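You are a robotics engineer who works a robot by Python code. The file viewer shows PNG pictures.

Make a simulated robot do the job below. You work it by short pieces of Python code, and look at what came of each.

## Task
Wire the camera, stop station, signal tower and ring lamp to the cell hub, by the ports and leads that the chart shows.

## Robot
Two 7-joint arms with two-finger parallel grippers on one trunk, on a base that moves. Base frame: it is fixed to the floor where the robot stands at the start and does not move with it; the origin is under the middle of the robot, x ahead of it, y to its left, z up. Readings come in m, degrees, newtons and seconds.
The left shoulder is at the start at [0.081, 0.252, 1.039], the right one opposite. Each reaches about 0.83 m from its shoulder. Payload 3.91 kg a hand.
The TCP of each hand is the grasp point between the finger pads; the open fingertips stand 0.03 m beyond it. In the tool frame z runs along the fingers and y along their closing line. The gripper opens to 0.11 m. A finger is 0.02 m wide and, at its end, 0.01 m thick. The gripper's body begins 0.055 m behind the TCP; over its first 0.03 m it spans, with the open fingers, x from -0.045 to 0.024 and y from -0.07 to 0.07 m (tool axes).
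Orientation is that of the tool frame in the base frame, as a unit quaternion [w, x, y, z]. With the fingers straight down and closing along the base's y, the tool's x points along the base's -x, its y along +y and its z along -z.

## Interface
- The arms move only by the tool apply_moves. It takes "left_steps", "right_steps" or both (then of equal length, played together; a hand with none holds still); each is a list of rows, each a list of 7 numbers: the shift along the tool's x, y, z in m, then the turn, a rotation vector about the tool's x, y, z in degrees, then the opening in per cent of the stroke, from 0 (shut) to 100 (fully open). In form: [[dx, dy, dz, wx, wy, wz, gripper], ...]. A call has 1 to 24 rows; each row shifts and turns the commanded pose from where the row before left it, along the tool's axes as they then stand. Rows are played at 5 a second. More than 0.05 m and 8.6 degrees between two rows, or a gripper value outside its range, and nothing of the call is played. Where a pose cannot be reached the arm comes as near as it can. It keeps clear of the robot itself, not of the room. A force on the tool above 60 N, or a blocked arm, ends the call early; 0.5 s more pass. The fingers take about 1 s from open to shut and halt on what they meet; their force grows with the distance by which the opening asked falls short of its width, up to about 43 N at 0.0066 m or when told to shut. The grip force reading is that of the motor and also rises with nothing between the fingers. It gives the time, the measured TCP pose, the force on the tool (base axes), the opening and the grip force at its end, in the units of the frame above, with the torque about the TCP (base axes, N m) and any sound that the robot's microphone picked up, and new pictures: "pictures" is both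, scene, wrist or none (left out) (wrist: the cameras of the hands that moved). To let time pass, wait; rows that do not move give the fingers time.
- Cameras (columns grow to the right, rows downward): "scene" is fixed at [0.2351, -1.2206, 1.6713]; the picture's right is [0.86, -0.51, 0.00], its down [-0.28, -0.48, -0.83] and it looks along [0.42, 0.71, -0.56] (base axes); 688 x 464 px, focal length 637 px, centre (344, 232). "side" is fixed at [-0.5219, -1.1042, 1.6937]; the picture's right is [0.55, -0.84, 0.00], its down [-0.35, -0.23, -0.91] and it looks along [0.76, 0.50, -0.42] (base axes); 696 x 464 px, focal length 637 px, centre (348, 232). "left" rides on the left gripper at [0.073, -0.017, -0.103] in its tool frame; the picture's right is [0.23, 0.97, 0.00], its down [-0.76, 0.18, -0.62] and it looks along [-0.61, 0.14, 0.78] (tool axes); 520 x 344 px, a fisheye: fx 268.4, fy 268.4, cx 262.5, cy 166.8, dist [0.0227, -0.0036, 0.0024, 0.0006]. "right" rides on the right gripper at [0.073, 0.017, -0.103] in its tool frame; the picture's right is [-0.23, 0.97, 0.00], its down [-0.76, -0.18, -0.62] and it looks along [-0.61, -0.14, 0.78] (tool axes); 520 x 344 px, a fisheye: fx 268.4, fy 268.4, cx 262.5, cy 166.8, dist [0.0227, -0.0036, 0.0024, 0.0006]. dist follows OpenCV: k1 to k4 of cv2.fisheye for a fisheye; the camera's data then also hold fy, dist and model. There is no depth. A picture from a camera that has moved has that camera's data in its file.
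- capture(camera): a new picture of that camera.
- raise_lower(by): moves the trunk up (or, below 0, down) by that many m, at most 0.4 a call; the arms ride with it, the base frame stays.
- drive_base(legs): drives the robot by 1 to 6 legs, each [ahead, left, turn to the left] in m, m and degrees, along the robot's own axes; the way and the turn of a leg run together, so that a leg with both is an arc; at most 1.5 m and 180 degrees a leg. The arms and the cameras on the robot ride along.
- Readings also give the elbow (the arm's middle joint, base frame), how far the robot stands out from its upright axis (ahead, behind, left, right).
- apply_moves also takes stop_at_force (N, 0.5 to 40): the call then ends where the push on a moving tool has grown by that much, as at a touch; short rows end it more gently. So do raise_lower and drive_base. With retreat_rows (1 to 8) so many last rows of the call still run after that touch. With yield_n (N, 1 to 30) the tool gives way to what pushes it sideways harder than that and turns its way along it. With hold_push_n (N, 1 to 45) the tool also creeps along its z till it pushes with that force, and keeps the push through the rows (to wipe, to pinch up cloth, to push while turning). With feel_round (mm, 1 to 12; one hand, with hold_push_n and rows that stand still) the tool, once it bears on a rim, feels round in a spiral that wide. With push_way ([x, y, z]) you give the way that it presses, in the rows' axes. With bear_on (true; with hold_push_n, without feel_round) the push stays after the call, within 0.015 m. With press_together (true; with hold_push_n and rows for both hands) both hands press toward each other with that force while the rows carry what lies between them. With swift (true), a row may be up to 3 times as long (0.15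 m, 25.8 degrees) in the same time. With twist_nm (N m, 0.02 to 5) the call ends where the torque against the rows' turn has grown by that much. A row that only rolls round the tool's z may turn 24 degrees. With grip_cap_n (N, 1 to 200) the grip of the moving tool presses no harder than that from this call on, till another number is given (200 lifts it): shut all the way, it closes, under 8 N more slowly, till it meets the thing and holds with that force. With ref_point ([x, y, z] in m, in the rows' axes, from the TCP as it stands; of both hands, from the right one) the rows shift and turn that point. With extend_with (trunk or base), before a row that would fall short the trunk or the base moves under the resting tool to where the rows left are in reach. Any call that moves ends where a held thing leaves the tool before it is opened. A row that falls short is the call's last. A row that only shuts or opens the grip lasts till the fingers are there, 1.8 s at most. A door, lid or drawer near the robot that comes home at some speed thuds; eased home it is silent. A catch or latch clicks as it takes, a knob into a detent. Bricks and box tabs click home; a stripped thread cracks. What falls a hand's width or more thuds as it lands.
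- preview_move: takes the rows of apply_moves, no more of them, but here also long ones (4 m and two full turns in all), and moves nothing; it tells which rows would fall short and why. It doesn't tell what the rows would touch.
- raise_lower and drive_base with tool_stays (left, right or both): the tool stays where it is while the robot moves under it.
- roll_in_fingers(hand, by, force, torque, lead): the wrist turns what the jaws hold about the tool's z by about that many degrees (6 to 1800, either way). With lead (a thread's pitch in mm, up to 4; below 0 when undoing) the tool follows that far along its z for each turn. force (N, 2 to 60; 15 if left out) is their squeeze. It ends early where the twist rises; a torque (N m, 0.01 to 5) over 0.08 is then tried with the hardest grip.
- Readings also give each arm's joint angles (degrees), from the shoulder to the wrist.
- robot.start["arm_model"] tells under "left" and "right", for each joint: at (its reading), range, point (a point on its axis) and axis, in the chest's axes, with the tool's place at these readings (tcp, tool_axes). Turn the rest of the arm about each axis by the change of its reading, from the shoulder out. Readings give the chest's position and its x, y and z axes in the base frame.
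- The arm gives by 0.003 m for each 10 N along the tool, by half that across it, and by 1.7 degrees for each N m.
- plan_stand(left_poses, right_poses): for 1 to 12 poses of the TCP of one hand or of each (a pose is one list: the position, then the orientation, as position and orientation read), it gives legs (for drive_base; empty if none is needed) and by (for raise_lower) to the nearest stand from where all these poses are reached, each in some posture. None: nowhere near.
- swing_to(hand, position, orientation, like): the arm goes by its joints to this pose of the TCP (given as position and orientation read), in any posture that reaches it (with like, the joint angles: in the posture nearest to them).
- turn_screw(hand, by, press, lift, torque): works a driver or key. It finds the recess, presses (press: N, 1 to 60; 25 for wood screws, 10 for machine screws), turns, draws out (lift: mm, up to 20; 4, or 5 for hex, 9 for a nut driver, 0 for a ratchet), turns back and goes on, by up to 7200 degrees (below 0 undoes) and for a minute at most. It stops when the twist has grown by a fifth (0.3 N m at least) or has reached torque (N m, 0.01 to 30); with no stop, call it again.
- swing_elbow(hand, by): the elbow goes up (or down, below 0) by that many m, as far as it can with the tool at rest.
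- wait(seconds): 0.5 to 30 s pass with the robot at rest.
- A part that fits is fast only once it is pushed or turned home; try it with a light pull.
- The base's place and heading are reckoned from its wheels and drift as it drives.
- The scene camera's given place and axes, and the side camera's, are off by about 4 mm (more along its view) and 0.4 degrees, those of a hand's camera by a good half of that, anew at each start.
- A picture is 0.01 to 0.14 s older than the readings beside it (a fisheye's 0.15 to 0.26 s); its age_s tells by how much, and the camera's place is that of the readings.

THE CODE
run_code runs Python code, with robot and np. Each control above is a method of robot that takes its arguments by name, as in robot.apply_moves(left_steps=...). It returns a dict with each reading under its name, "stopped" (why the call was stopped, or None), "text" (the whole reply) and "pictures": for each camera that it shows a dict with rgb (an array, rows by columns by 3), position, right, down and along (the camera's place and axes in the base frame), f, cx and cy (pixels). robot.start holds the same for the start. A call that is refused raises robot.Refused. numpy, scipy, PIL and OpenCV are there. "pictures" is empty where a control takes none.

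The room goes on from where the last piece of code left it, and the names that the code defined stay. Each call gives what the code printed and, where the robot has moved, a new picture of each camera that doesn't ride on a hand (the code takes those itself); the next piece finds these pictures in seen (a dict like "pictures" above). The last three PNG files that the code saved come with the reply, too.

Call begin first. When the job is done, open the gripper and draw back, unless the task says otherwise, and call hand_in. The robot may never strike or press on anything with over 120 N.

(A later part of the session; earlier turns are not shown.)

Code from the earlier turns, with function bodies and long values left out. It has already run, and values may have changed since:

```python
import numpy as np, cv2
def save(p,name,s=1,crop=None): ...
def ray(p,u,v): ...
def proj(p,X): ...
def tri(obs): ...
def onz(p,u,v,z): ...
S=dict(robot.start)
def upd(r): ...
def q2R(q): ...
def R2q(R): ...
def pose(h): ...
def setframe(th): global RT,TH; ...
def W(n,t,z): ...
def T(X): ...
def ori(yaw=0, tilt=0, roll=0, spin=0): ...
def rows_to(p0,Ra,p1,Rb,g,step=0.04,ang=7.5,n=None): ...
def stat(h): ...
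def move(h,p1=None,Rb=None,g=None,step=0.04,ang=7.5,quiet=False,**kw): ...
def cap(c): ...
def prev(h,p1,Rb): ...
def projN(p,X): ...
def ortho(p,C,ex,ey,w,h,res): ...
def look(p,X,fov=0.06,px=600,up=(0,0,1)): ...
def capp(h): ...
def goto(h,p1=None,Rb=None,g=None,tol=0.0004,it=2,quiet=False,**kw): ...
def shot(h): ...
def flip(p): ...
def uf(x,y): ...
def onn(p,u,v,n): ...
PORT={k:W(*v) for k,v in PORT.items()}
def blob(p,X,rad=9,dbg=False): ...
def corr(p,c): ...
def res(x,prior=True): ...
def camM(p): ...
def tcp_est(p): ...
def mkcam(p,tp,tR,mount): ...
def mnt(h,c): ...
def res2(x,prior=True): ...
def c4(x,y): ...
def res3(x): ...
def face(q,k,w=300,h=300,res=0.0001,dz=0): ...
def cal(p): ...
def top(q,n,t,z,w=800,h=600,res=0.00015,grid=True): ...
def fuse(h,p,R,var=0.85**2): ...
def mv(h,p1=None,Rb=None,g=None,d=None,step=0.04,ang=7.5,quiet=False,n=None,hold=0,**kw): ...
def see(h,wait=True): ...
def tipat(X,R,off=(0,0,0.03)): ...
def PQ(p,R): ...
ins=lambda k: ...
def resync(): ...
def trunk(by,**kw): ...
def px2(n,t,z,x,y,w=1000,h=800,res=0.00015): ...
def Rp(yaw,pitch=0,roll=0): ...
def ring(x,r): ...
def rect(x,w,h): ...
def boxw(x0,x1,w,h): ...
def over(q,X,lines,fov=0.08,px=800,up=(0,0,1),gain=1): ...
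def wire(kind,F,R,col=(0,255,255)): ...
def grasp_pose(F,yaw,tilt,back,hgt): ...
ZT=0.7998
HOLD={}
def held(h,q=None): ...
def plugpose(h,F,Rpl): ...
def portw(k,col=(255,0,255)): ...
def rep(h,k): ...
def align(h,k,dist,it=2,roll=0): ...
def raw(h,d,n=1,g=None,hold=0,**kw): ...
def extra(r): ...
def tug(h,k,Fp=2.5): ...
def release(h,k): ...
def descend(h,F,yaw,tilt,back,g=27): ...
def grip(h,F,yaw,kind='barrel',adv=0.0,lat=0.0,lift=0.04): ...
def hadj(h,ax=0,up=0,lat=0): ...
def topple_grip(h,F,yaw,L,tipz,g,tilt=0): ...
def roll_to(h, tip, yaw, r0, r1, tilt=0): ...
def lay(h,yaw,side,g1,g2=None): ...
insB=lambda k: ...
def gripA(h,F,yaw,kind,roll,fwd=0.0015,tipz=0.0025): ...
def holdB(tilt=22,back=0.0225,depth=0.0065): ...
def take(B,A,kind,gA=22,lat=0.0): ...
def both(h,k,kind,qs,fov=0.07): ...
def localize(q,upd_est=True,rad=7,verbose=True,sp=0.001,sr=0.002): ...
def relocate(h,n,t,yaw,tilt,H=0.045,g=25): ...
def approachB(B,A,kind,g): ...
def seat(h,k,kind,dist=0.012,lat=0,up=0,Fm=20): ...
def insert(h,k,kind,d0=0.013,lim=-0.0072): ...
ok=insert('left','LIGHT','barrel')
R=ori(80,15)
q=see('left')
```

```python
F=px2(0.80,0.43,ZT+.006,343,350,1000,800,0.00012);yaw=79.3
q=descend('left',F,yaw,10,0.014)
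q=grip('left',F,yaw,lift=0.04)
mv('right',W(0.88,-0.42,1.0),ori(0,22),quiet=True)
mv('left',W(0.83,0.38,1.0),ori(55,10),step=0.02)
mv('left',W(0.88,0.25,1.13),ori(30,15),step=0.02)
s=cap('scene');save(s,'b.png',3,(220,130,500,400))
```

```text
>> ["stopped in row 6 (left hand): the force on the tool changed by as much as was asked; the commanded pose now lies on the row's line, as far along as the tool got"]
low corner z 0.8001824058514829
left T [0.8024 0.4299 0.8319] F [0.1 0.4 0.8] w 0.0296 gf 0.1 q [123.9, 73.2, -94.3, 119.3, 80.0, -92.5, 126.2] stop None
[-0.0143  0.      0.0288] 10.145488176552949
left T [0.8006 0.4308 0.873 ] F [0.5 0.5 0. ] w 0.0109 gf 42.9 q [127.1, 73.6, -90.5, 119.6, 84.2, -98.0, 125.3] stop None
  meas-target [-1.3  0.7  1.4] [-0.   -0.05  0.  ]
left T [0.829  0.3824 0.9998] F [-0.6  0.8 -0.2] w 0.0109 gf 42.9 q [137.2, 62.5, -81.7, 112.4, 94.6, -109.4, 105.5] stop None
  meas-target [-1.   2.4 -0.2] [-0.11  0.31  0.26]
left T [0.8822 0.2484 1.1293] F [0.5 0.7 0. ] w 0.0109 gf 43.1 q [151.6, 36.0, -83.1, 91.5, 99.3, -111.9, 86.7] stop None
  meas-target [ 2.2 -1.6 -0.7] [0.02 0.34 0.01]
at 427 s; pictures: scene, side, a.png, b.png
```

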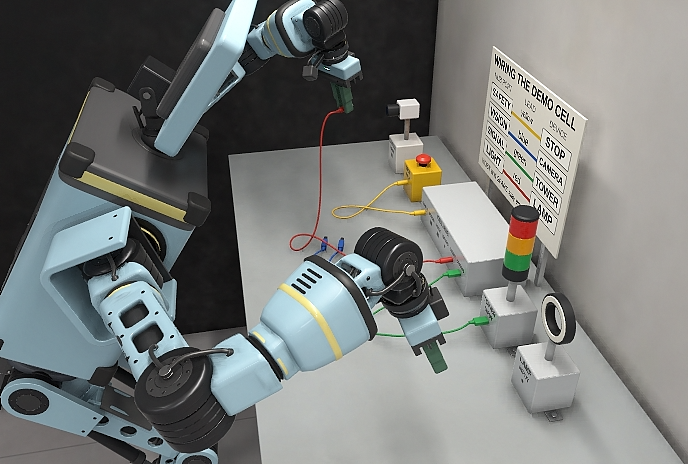

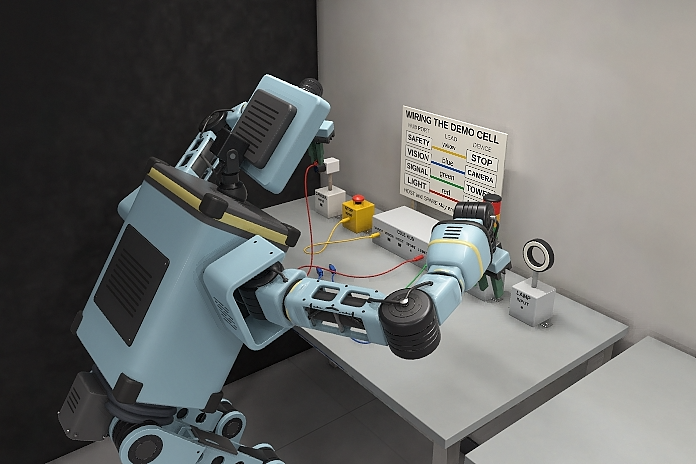

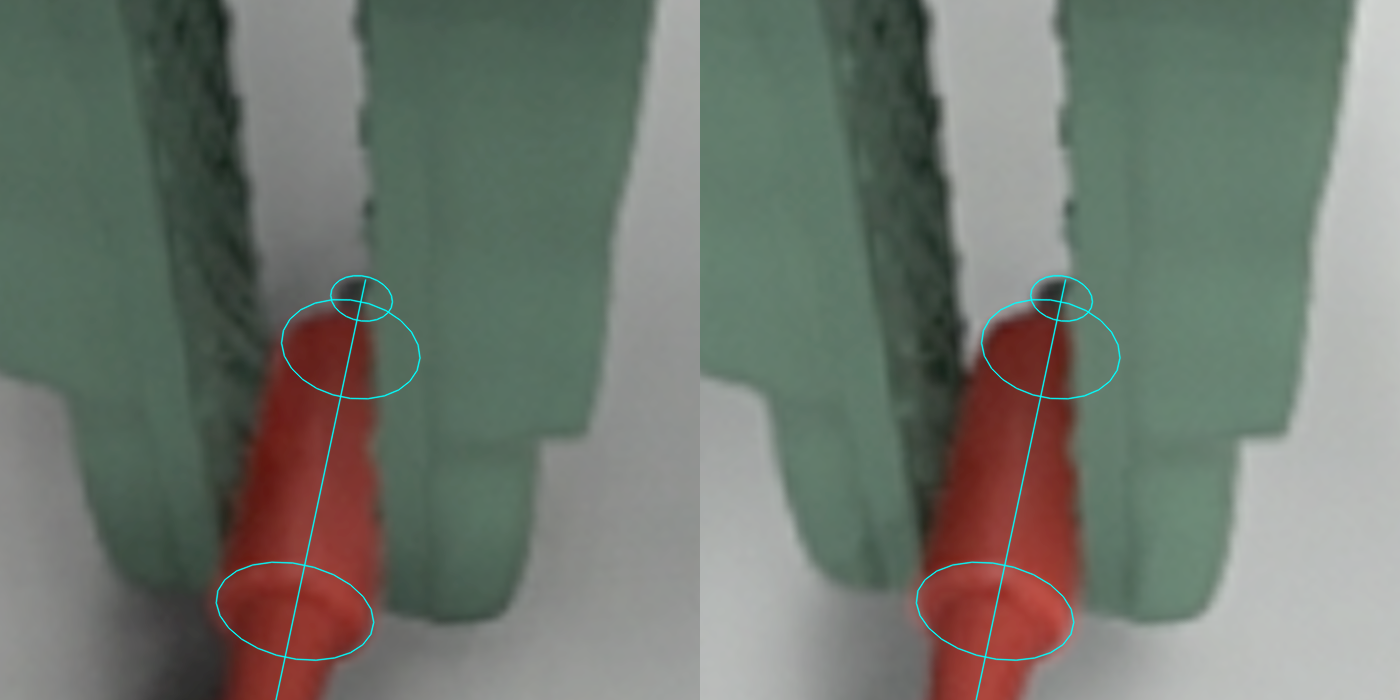

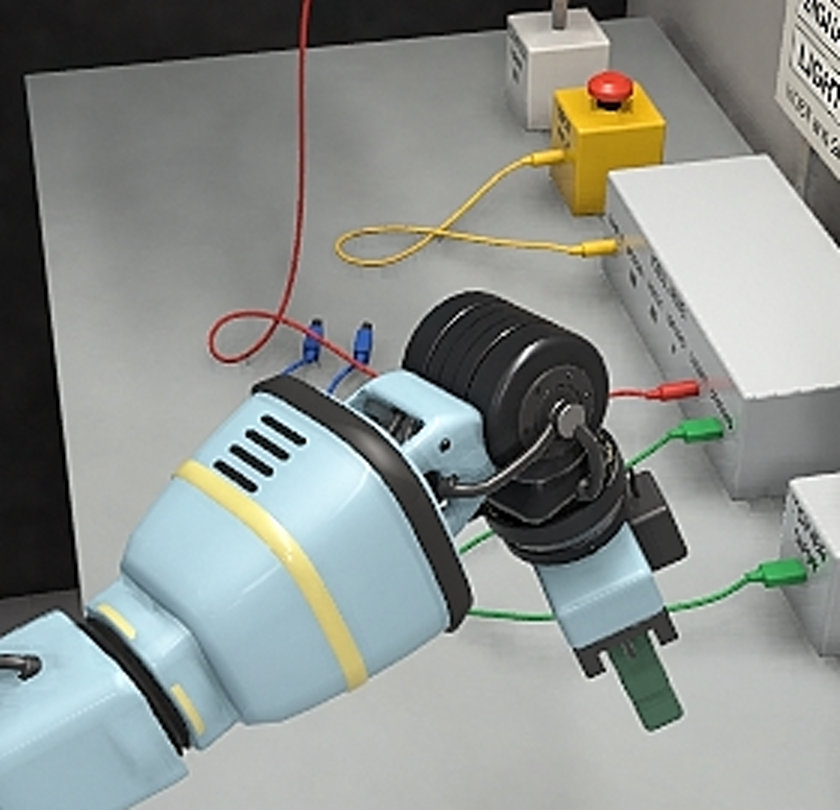

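```python
mv('left',W(0.95,0.12,1.13),ori(10,15),step=0.02)
mv('left',W(0.96,0.08,1.0),ori(10,10),step=0.02)
mv('right',W(0.80,-0.50,1.0),ori(-20,15),quiet=True)
s=cap('scene');save(s,'b.png',3,(220,130,500,400))
s=cap('side');save(s,'a.png',3,(260,160,520,380))
```

```text
left T [0.9513 0.1203 1.131 ] F [-0.4 -0.3 -1.4] w 0.0109 gf 42.8 q [149.7, 13.8, -84.0, 66.5, 95.5, -104.9, 64.0] stop None
  meas-target [1.3 0.3 1. ] [0.14 0.13 0.11]
left T [0.9604 0.0796 1.0004] F [-0.2 -0.5 -0.6] w 0.0109 gf 43.4 q [137.9, 11.6, -87.2, 70.8, 92.4, -96.5, 70.1] stop None
  meas-target [ 0.4 -0.4  0.4] [-0.25  0.12  0.11]
at 432 s; pictures: scene, side, b.png, a.png
```

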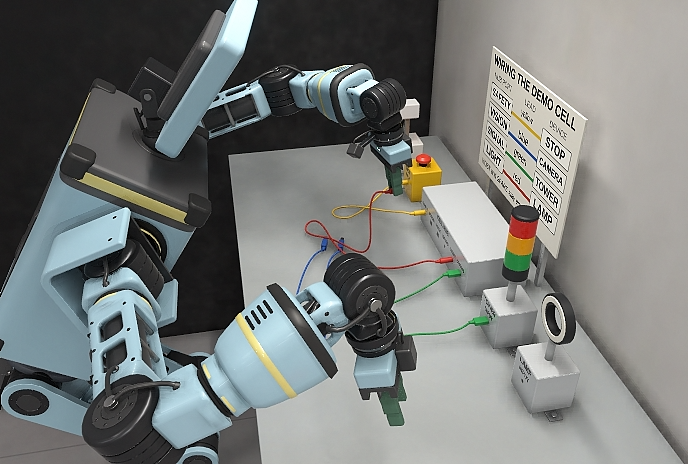

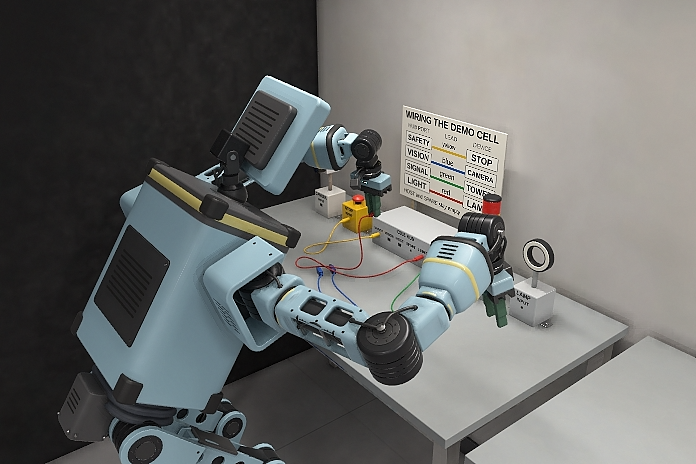

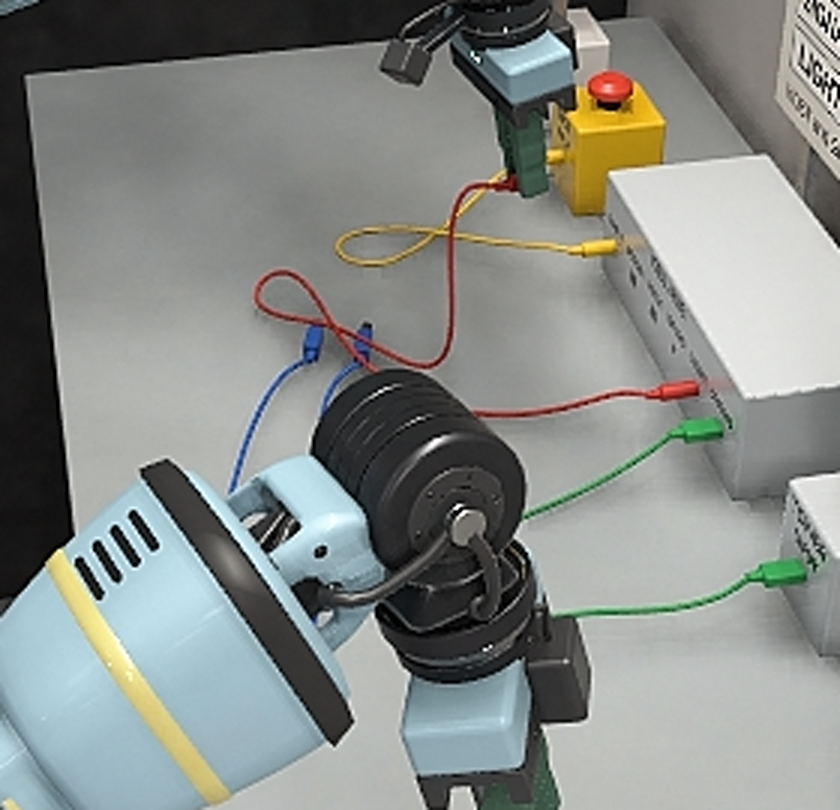

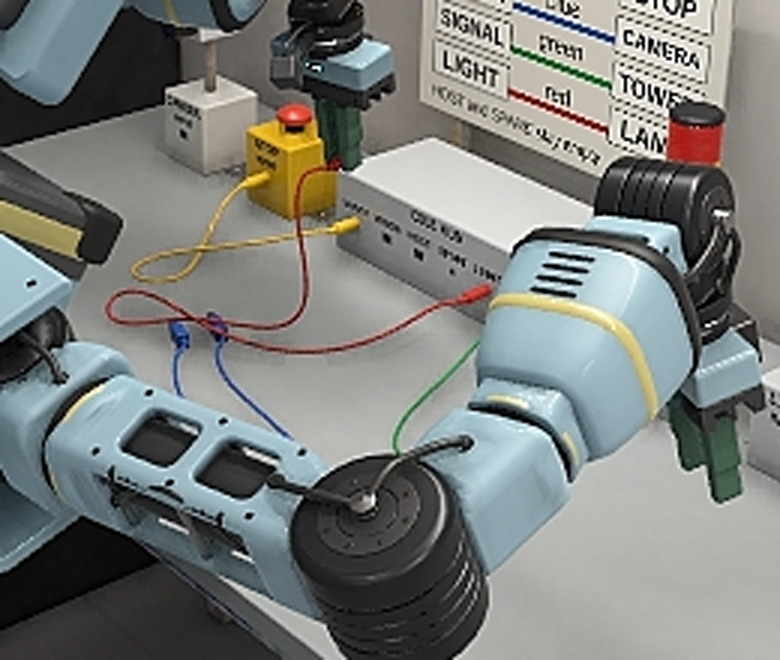

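```python
R=ori(0,10)
mv('left',tipat(W(0.975,0.085,ZT+0.015),R),R,step=0.015)
mv('left',d=(0,0,-0.018),step=0.002,stop_at_force=2.5)
mv('left',g=16,hold=6,quiet=True)
qa=see('left')
mv('left',g=35,hold=6,quiet=True)
qb=see('left')
mv('left',d=(0,0,0.04),step=0.008,quiet=True)
mv('left',g=70,hold=3,quiet=True)
q=see('left')
save(np.hstack([look(x,W(0.975,0.085,0.806),0.1,500) for x in(qa,qb,q)]),'a.png')
save(flip(q),'b.png',2)
```

```text
left T [0.972  0.0848 0.8428] F [-0.   1.  -0.3] w 0.0109 gf 42.8 q [123.9, 14.1, -93.8, 75.0, 82.9, -81.9, 62.5] stop None
  meas-target [ 2.2 -0.2 -1.5] [-0.06  0.13  0.16]
  >> ["stopped in row 9 (left hand): the force on the tool changed by as much as was asked; the commanded pose now lies on the row's line, as far along as the tool got"]
left T [0.9695 0.0865 0.831 ] F [ 0.8  0.4 -0.5] w 0.0109 gf 42.9 q [122.7, 14.2, -94.1, 75.1, 81.9, -81.1, 62.7] stop stopped in row 9 (left hand): the force on the tool changed by as much as was asked; the commanded pose now lies on the row's line, as far along as the tool got
  meas-target [-1.   1.6  5.2] [-0.04  0.09  0.11]
at 445 s; pictures: scene, side, a.png, b.png
```

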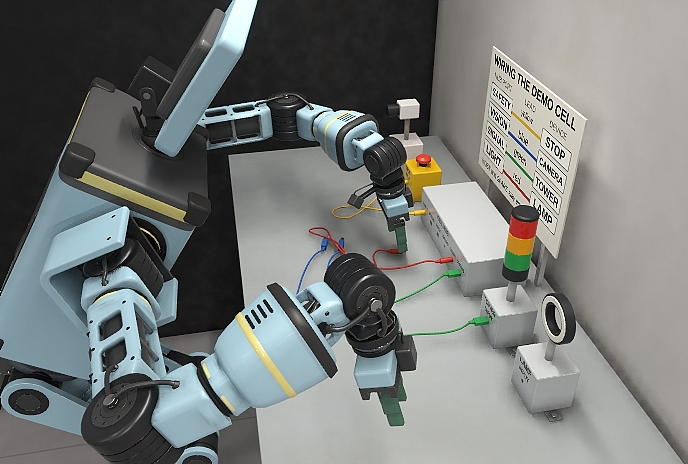

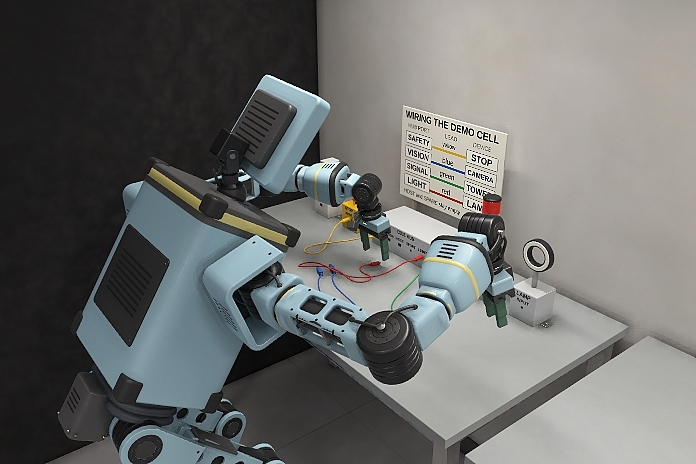

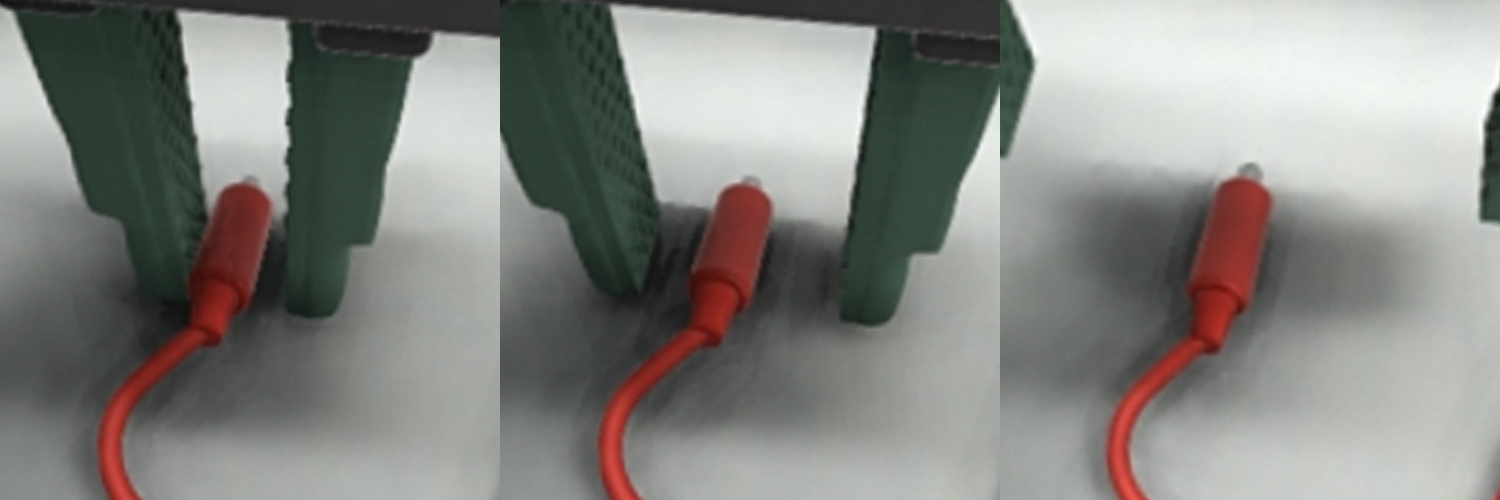

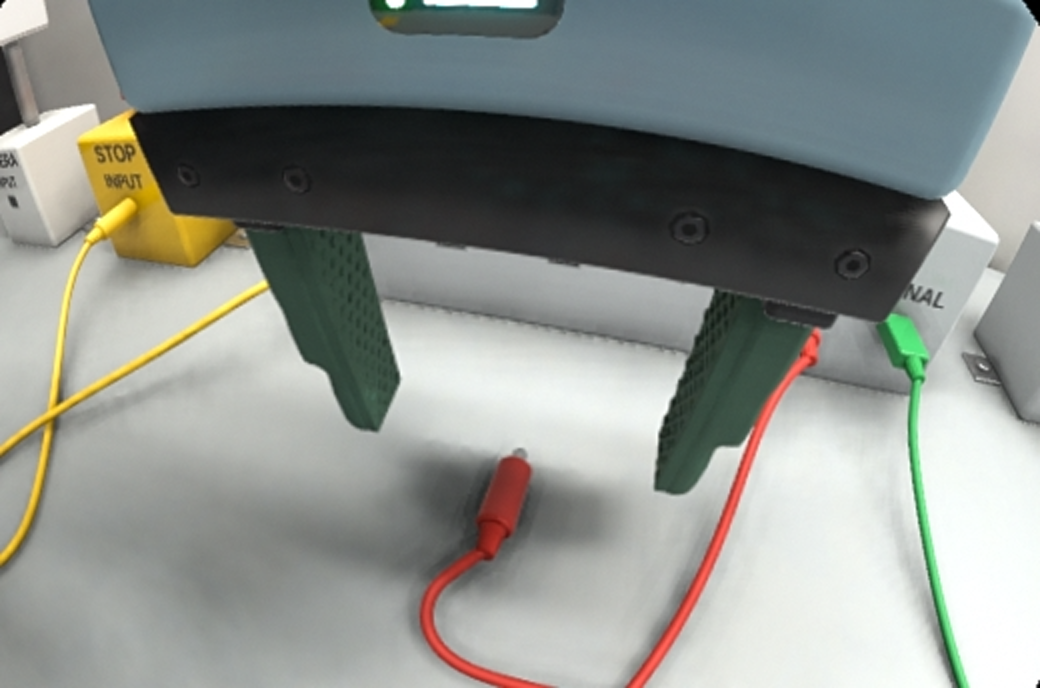

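```python
mv('left',d=(0,0,0.05),quiet=True)
mv('left',W(0.90,0.40,0.96),ori(0,20),quiet=True)
mv('right',W(0.90,-0.2,0.97),ori(0,20),quiet=True,g=50)
R=ori(0,22)
prev('right',tipat(W(0.975,0.088,ZT+0.004),R),R)
mv('right',W(0.95,0.05,0.93),R,quiet=True)
mv('right',tipat(W(0.975,0.088,ZT+0.035),R),R)
q=localize(see('right'));print(T(S['right_elbow']))
save(top(q,0.975,0.088,ZT+0.006,800,800,0.0001),'b.png')
```

```text
every row is in reach
right T [0.9683 0.0887 0.8601] F [-0.2 -0.1 -0.2] w 0.0548 gf 0.2 q [125.5, 0.6, -94.9, 71.1, 73.0, -78.5, 72.1] stop None
  meas-target [ 4.5  0.7 -2.5] [ 0.33 -0.01  0.43]
no ports
[ 0.7621 -0.1899  1.0542]
at 453 s; pictures: scene, side, b.png
```

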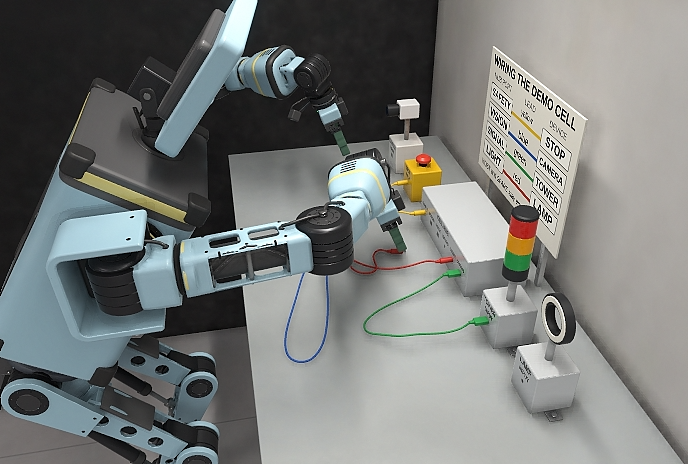

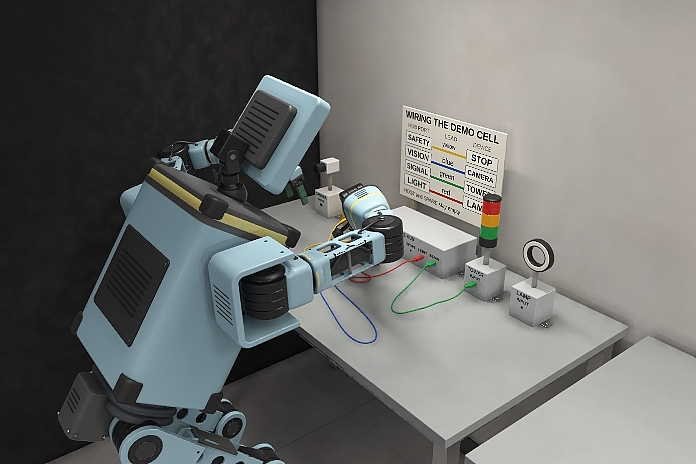

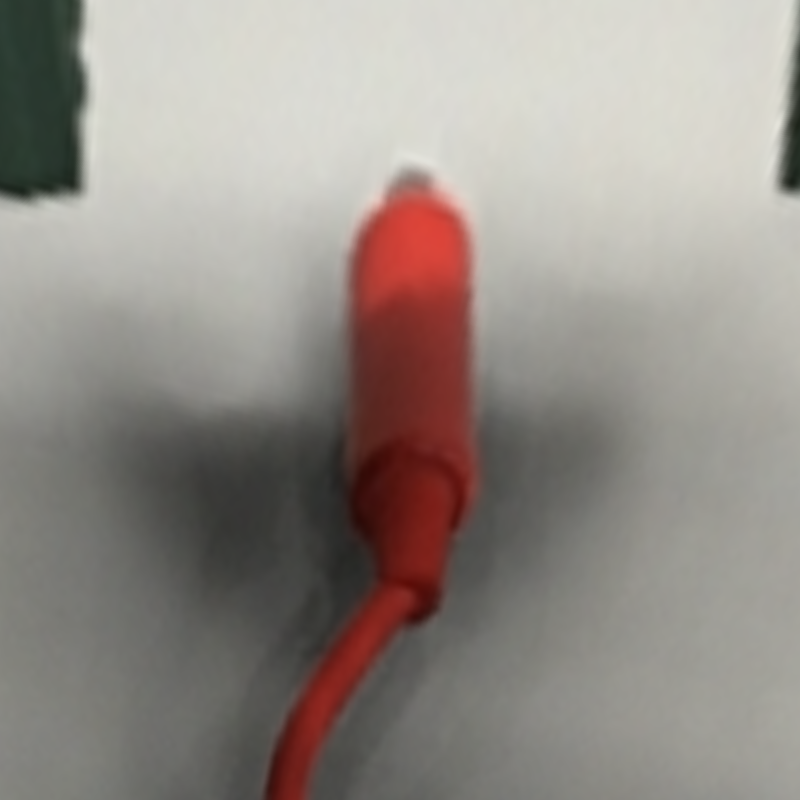

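```python
q1=q
R=ori(70,25)
mv('right',tipat(W(0.975,0.10,ZT+0.04),R),R,g=90)
q=localize(see('right'))
F=px2(0.975,0.088,ZT+.006,410,235,800,800,0.0001);yaw=0.3
save(np.hstack([over(x,F+W(-0.014,0,0),wire('barrel',F,Rp(yaw)),0.07,800) for x in(q1,q)]),'a.png')
```

```text
right T [0.9676 0.0876 0.8669] F [ 0.6 -0.8  0.6] w 0.0993 gf 0.0 q [122.3, 9.6, -88.4, 71.2, 92.4, -66.0, -10.0] stop None
  meas-target [-3.1 -0.4 -0.1] [ 0.18 -0.4  -0.01]
loc right ['VISION', 'SPARE'] d [-1.19 -0.72  0.84] [ 0.07 -0.01 -0.02] res 0.08
at 456 s; pictures: scene, side, a.png
```

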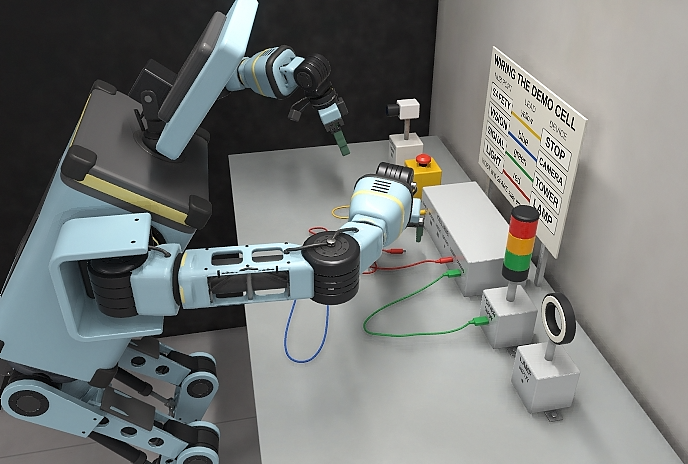

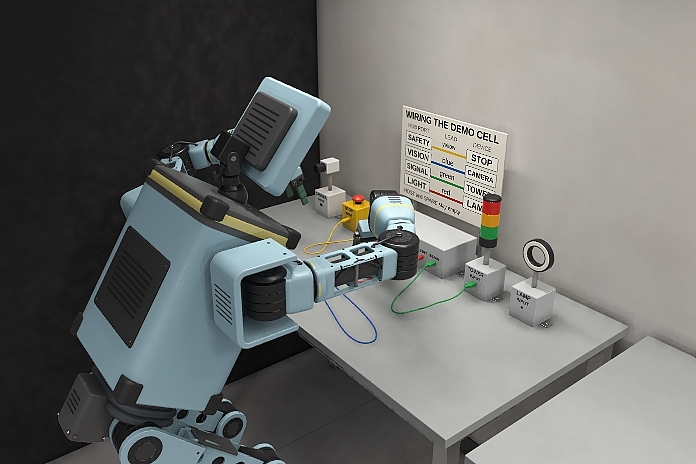

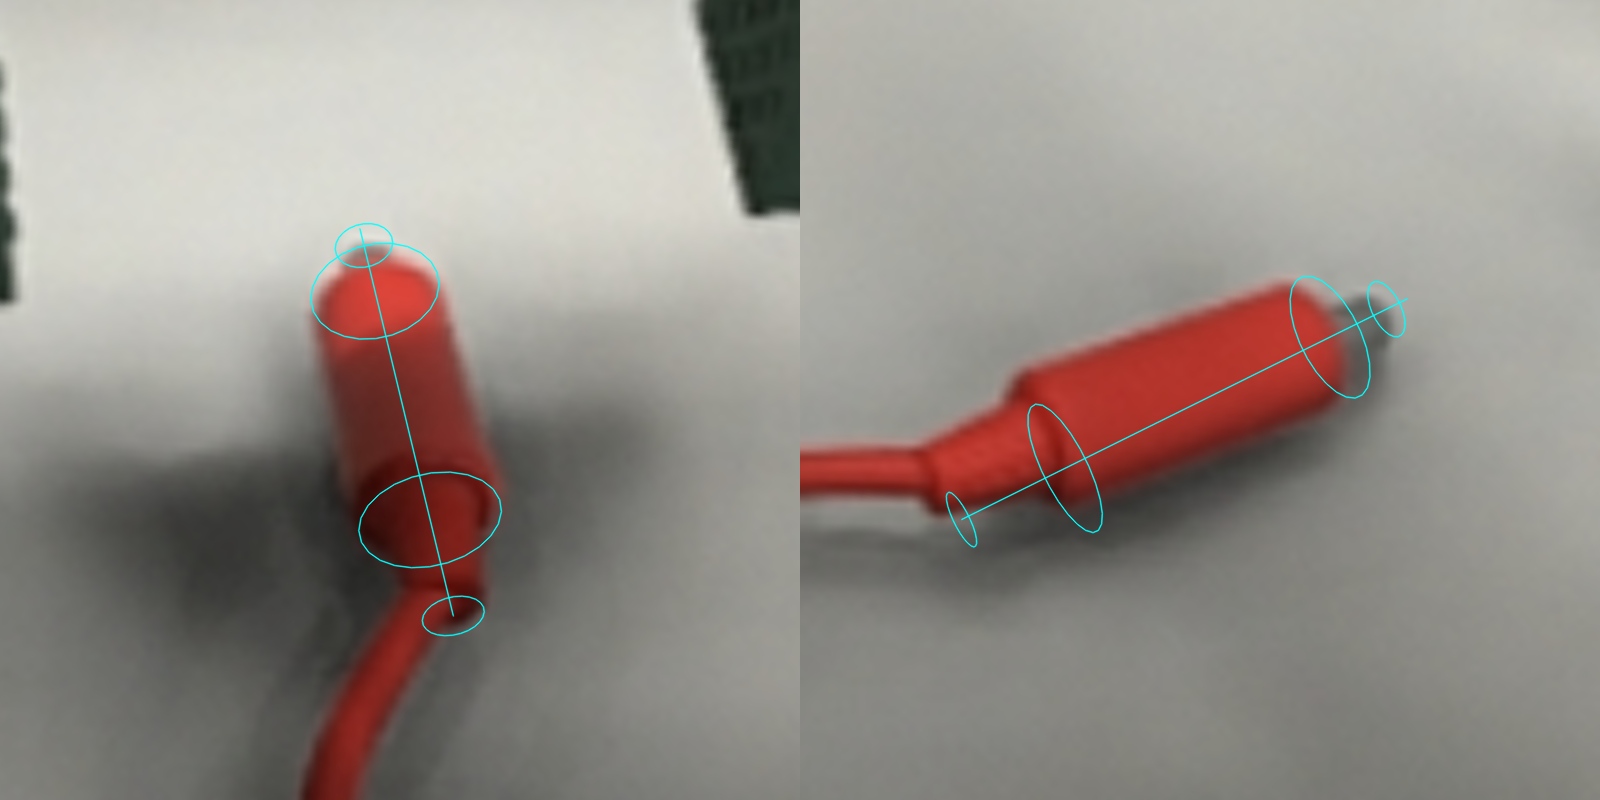

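```python
def vpix(q,X,x,y,fov,px,up=(0,0,1)):
    a=np.array(X)-q['position'];a/=np.linalg.norm(a);ex=np.cross(a,up);ex/=np.linalg.norm(ex);ey=np.cross(a,ex)
    return (q,*proj(q,np.array(X)+ex*(x/px-.5)*fov+ey*(y/px-.5)*fov))
Xc=F+W(-0.014,0,0)
Pf,e1=tri([vpix(q1,Xc,378,311,0.07,800),vpix(q,Xc,505,343,0.07,800)])
Pr,e2=tri([vpix(q1,Xc,445,597,0.07,800),vpix(q,Xc,135,480,0.07,800)])
d=T(Pf-Pr);print(T(Pf),T(Pr),e1,e2,np.linalg.norm(d))
yaw=np.degrees(np.arctan2(d[1],d[0]));pit=np.degrees(np.arcsin(d[2]/np.linalg.norm(d)));print(yaw,pit)
F=Pf
mv('right',tipat(W(0.975,0.088,ZT+0.04),ori(0,17)),ori(0,17),g=27,quiet=True)
q=descend('right',F,yaw,17,0.015)
save(over(q,F,wire('barrel',F,Rp(yaw,pit))),'b.png')
```

```text
[0.9889 0.0872 0.8061] [0.9521 0.0878 0.8104] [array([0.1, 0.2]), array([ 0.1, -0.3])] [array([0.2, 0.2]), array([ 0.1, -0.2])] 0.03707841045712692
-1.0199555877088724 -6.752604267839565
  >> ["stopped in row 5 (right hand): the force on the tool changed by as much as was asked; the commanded pose now lies on the row's line, as far along as the tool got"]
low corner z 0.8012959095552438
right T [0.9641 0.0873 0.8322] F [ 0.  -0.3  0.9] w 0.0294 gf 0.0 q [125.0, -1.1, -97.9, 67.0, 78.3, -77.7, 70.7] stop None
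at 463 s; pictures: scene, side, b.png
```

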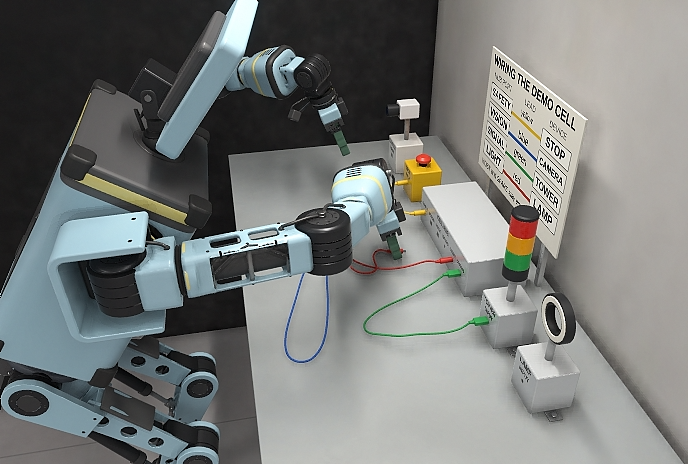

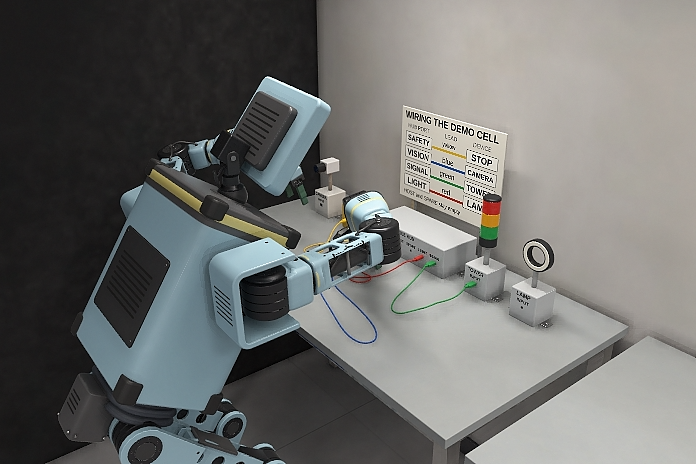

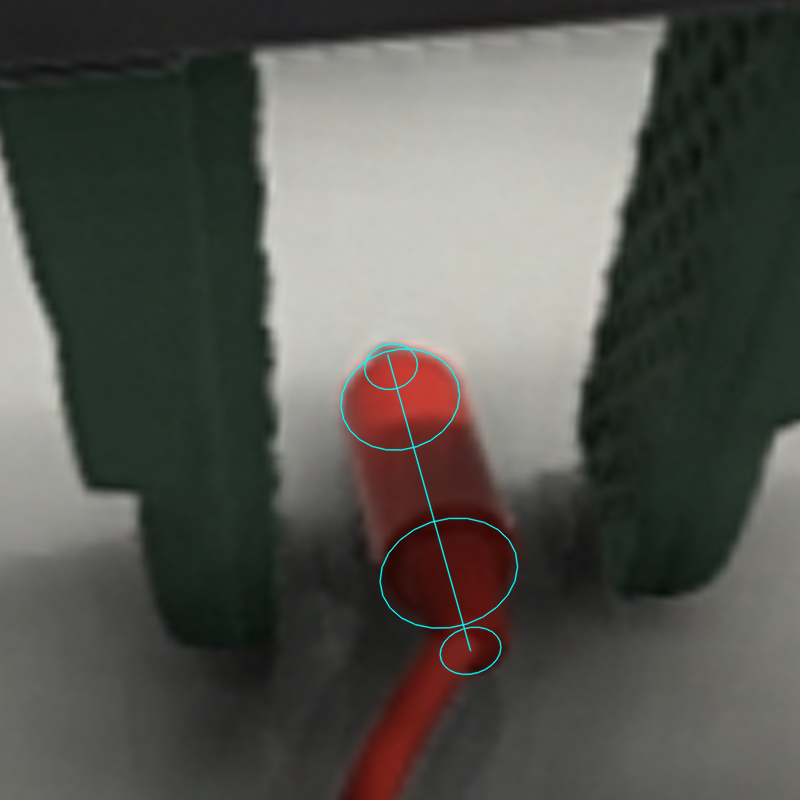

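```python
mv('right',d=(0,0,0.0004),quiet=True)
mv('right',g=0,hold=5)
q0=see('right')
f=q0['tR'].T@(F-q0['tp']);f[1]=0
HOLD['right']=(f,holdB(17-pit)[1]);print(f)
mv('right',d=(-0.01,0,0.06),step=0.015,quiet=True)
q1=see('right')
mv('right',W(0.93,0.0,1.08),ori(0,24),step=0.02)
s1=cap('scene')
mv('right',W(0.90,-0.2,1.06),ori(0,24),step=0.02,stop_at_force=5)
q2=see('right')
save(np.hstack([over(x,held('right',x)[0],wire('barrel',*held('right',x)),0.06,530,gain=1.4) for x in(q0,q1,q2)]),'a.png')
s=cap('scene');save(np.hstack([x['rgb'][170:400,240:520] for x in(s1,s)]),'b.png',3)
```

```text
right T [0.9644 0.0877 0.8323] F [-0.4  0.4  0.9] w 0.0106 gf 43.1 q [125.0, -1.2, -97.9, 66.8, 78.3, -77.7, 70.7] stop None
  meas-target [ 0.3  0.6 -0.5] [-0.02 -0.04  0.03]
[-0.0158  0.      0.0328]
right T [0.9314 0.0001 1.0806] F [ 0.4  0.8 -1.7] w 0.0107 gf 42.8 q [146.3, 14.7, -85.1, 82.6, 89.0, -94.3, 67.1] stop None
  meas-target [1.4 0.1 0.6] [0.3  0.44 0.22]
right T [ 0.897  -0.2006  1.0604] F [ 0.2 -0.  -0.5] w 0.0107 gf 43.0 q [144.1, 47.6, -83.0, 105.0, 89.6, -94.9, 56.5] stop None
  meas-target [-3.  -0.6  0.4] [0.15 0.35 0.32]
at 479 s; pictures: scene, side, a.png, b.png
```

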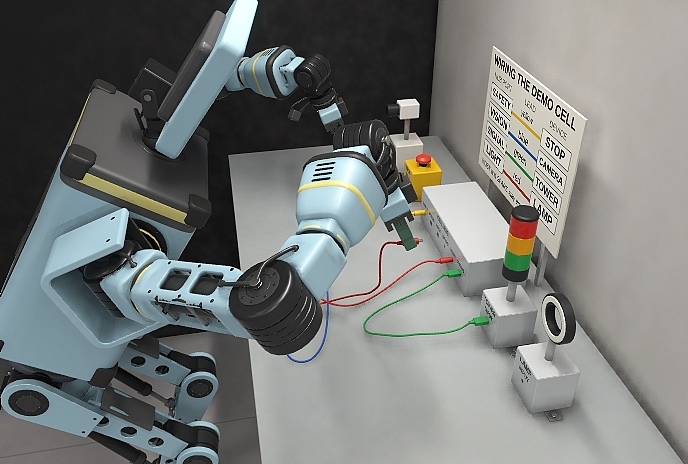

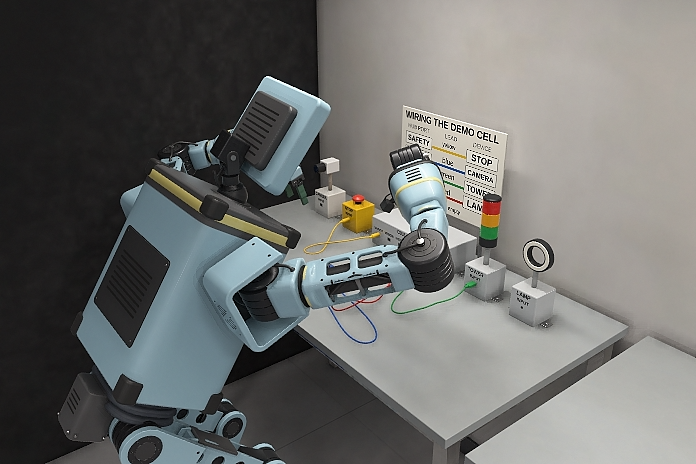

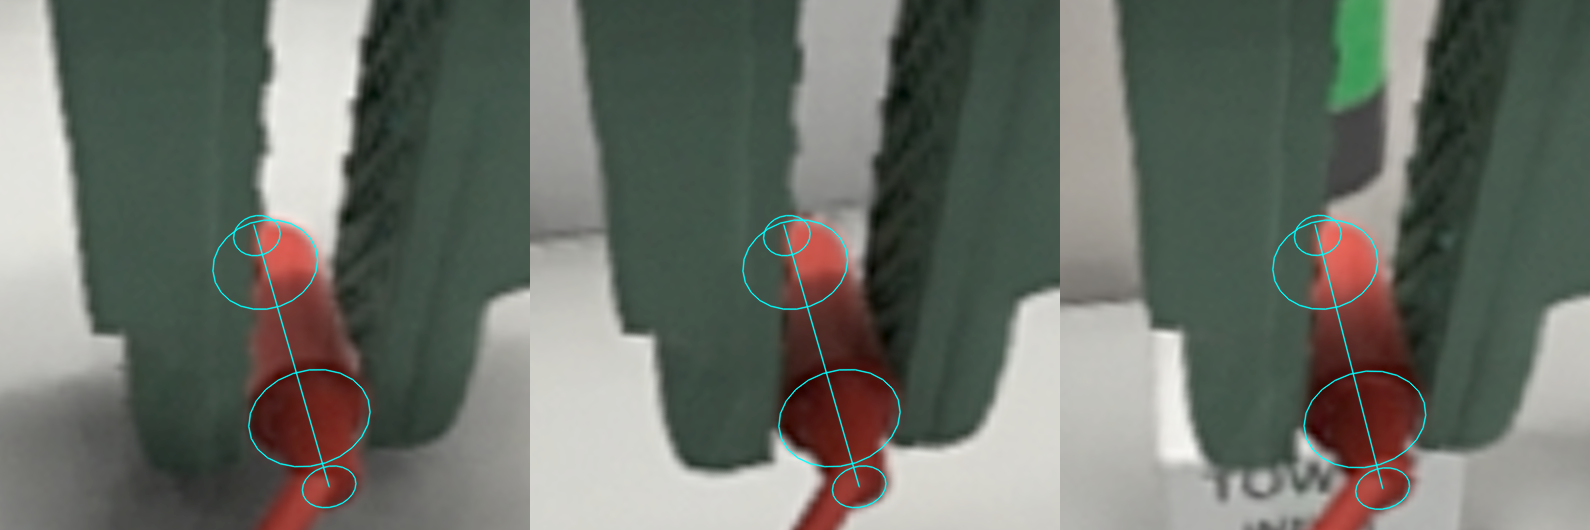

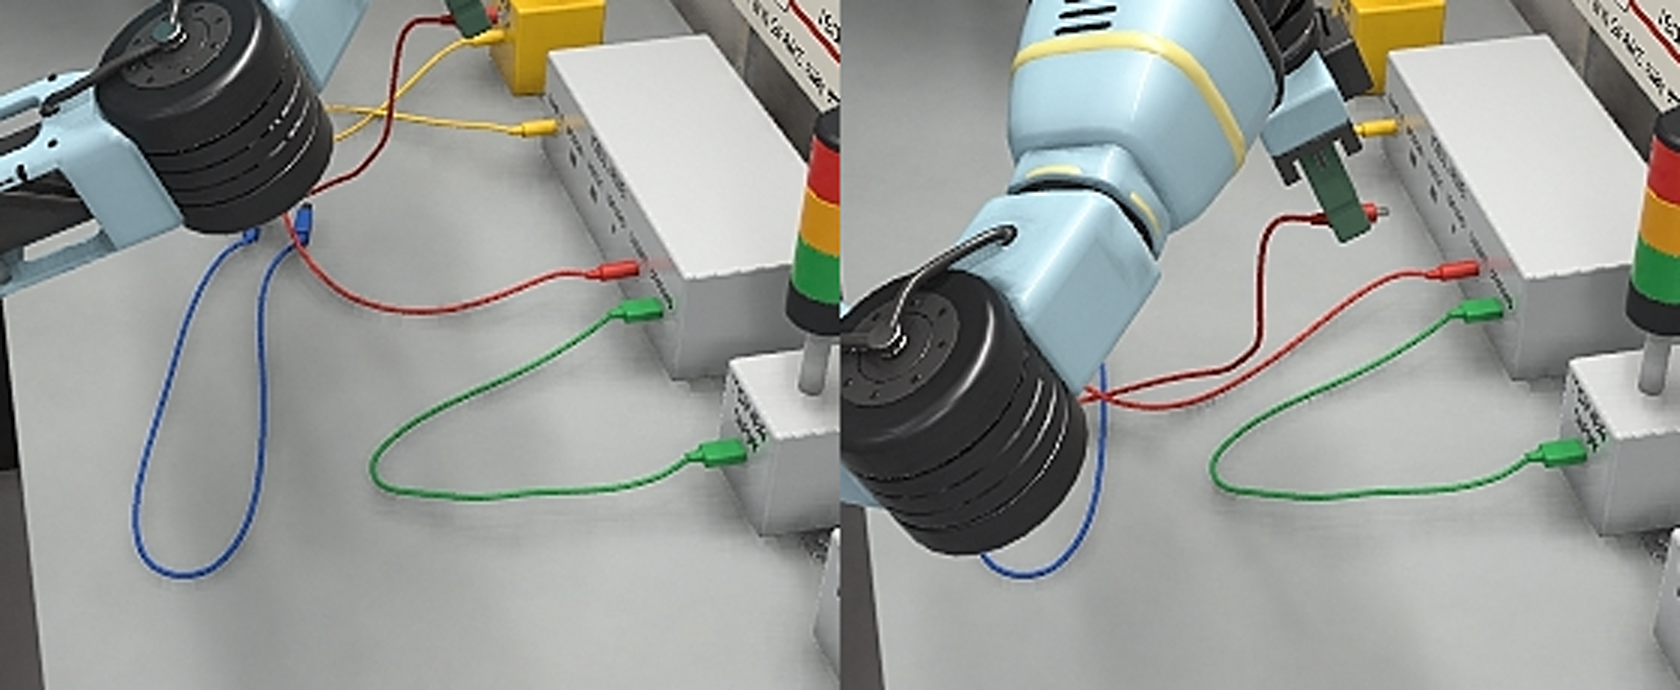

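```python
mv('right',W(0.92,-0.36,0.98),ori(0,24),step=0.02,stop_at_force=4)
mv('right',*plugpose('right',PORT['LAMP']+W(-0.03,0.006,0),Rp(0)),step=0.015,stop_at_force=4)
q=localize(see('right'));rep('right','LAMP')
save(flip(q),'a.png',2)
save(over(q,held('right')[0],wire('barrel',*held('right'))+portw('LAMP'),0.06,700,gain=1.3),'b.png')
```

```text
right T [ 0.9209 -0.3617  0.9783] F [ 0.3 -0.3 -0.7] w 0.0106 gf 43.2 q [135.4, 66.6, -86.8, 101.0, 84.1, -83.3, 34.1] stop None
  meas-target [ 0.9 -1.7 -1.7] [ 0.07  0.12 -0.05]
right T [ 1.017  -0.3715  0.866 ] F [-0.5 -0.7  0.1] w 0.0106 gf 42.9 q [123.3, 54.1, -90.4, 78.2, 80.0, -67.7, 25.5] stop None
  meas-target [1.8 0.2 0.5] [ 0.01 -0.01 -0.05]
no ports
plug-port mm [-29.56   6.09   0.25] ypr [-0.03 -0.02  0.  ]
at 494 s; pictures: scene, side, a.png, b.png
```

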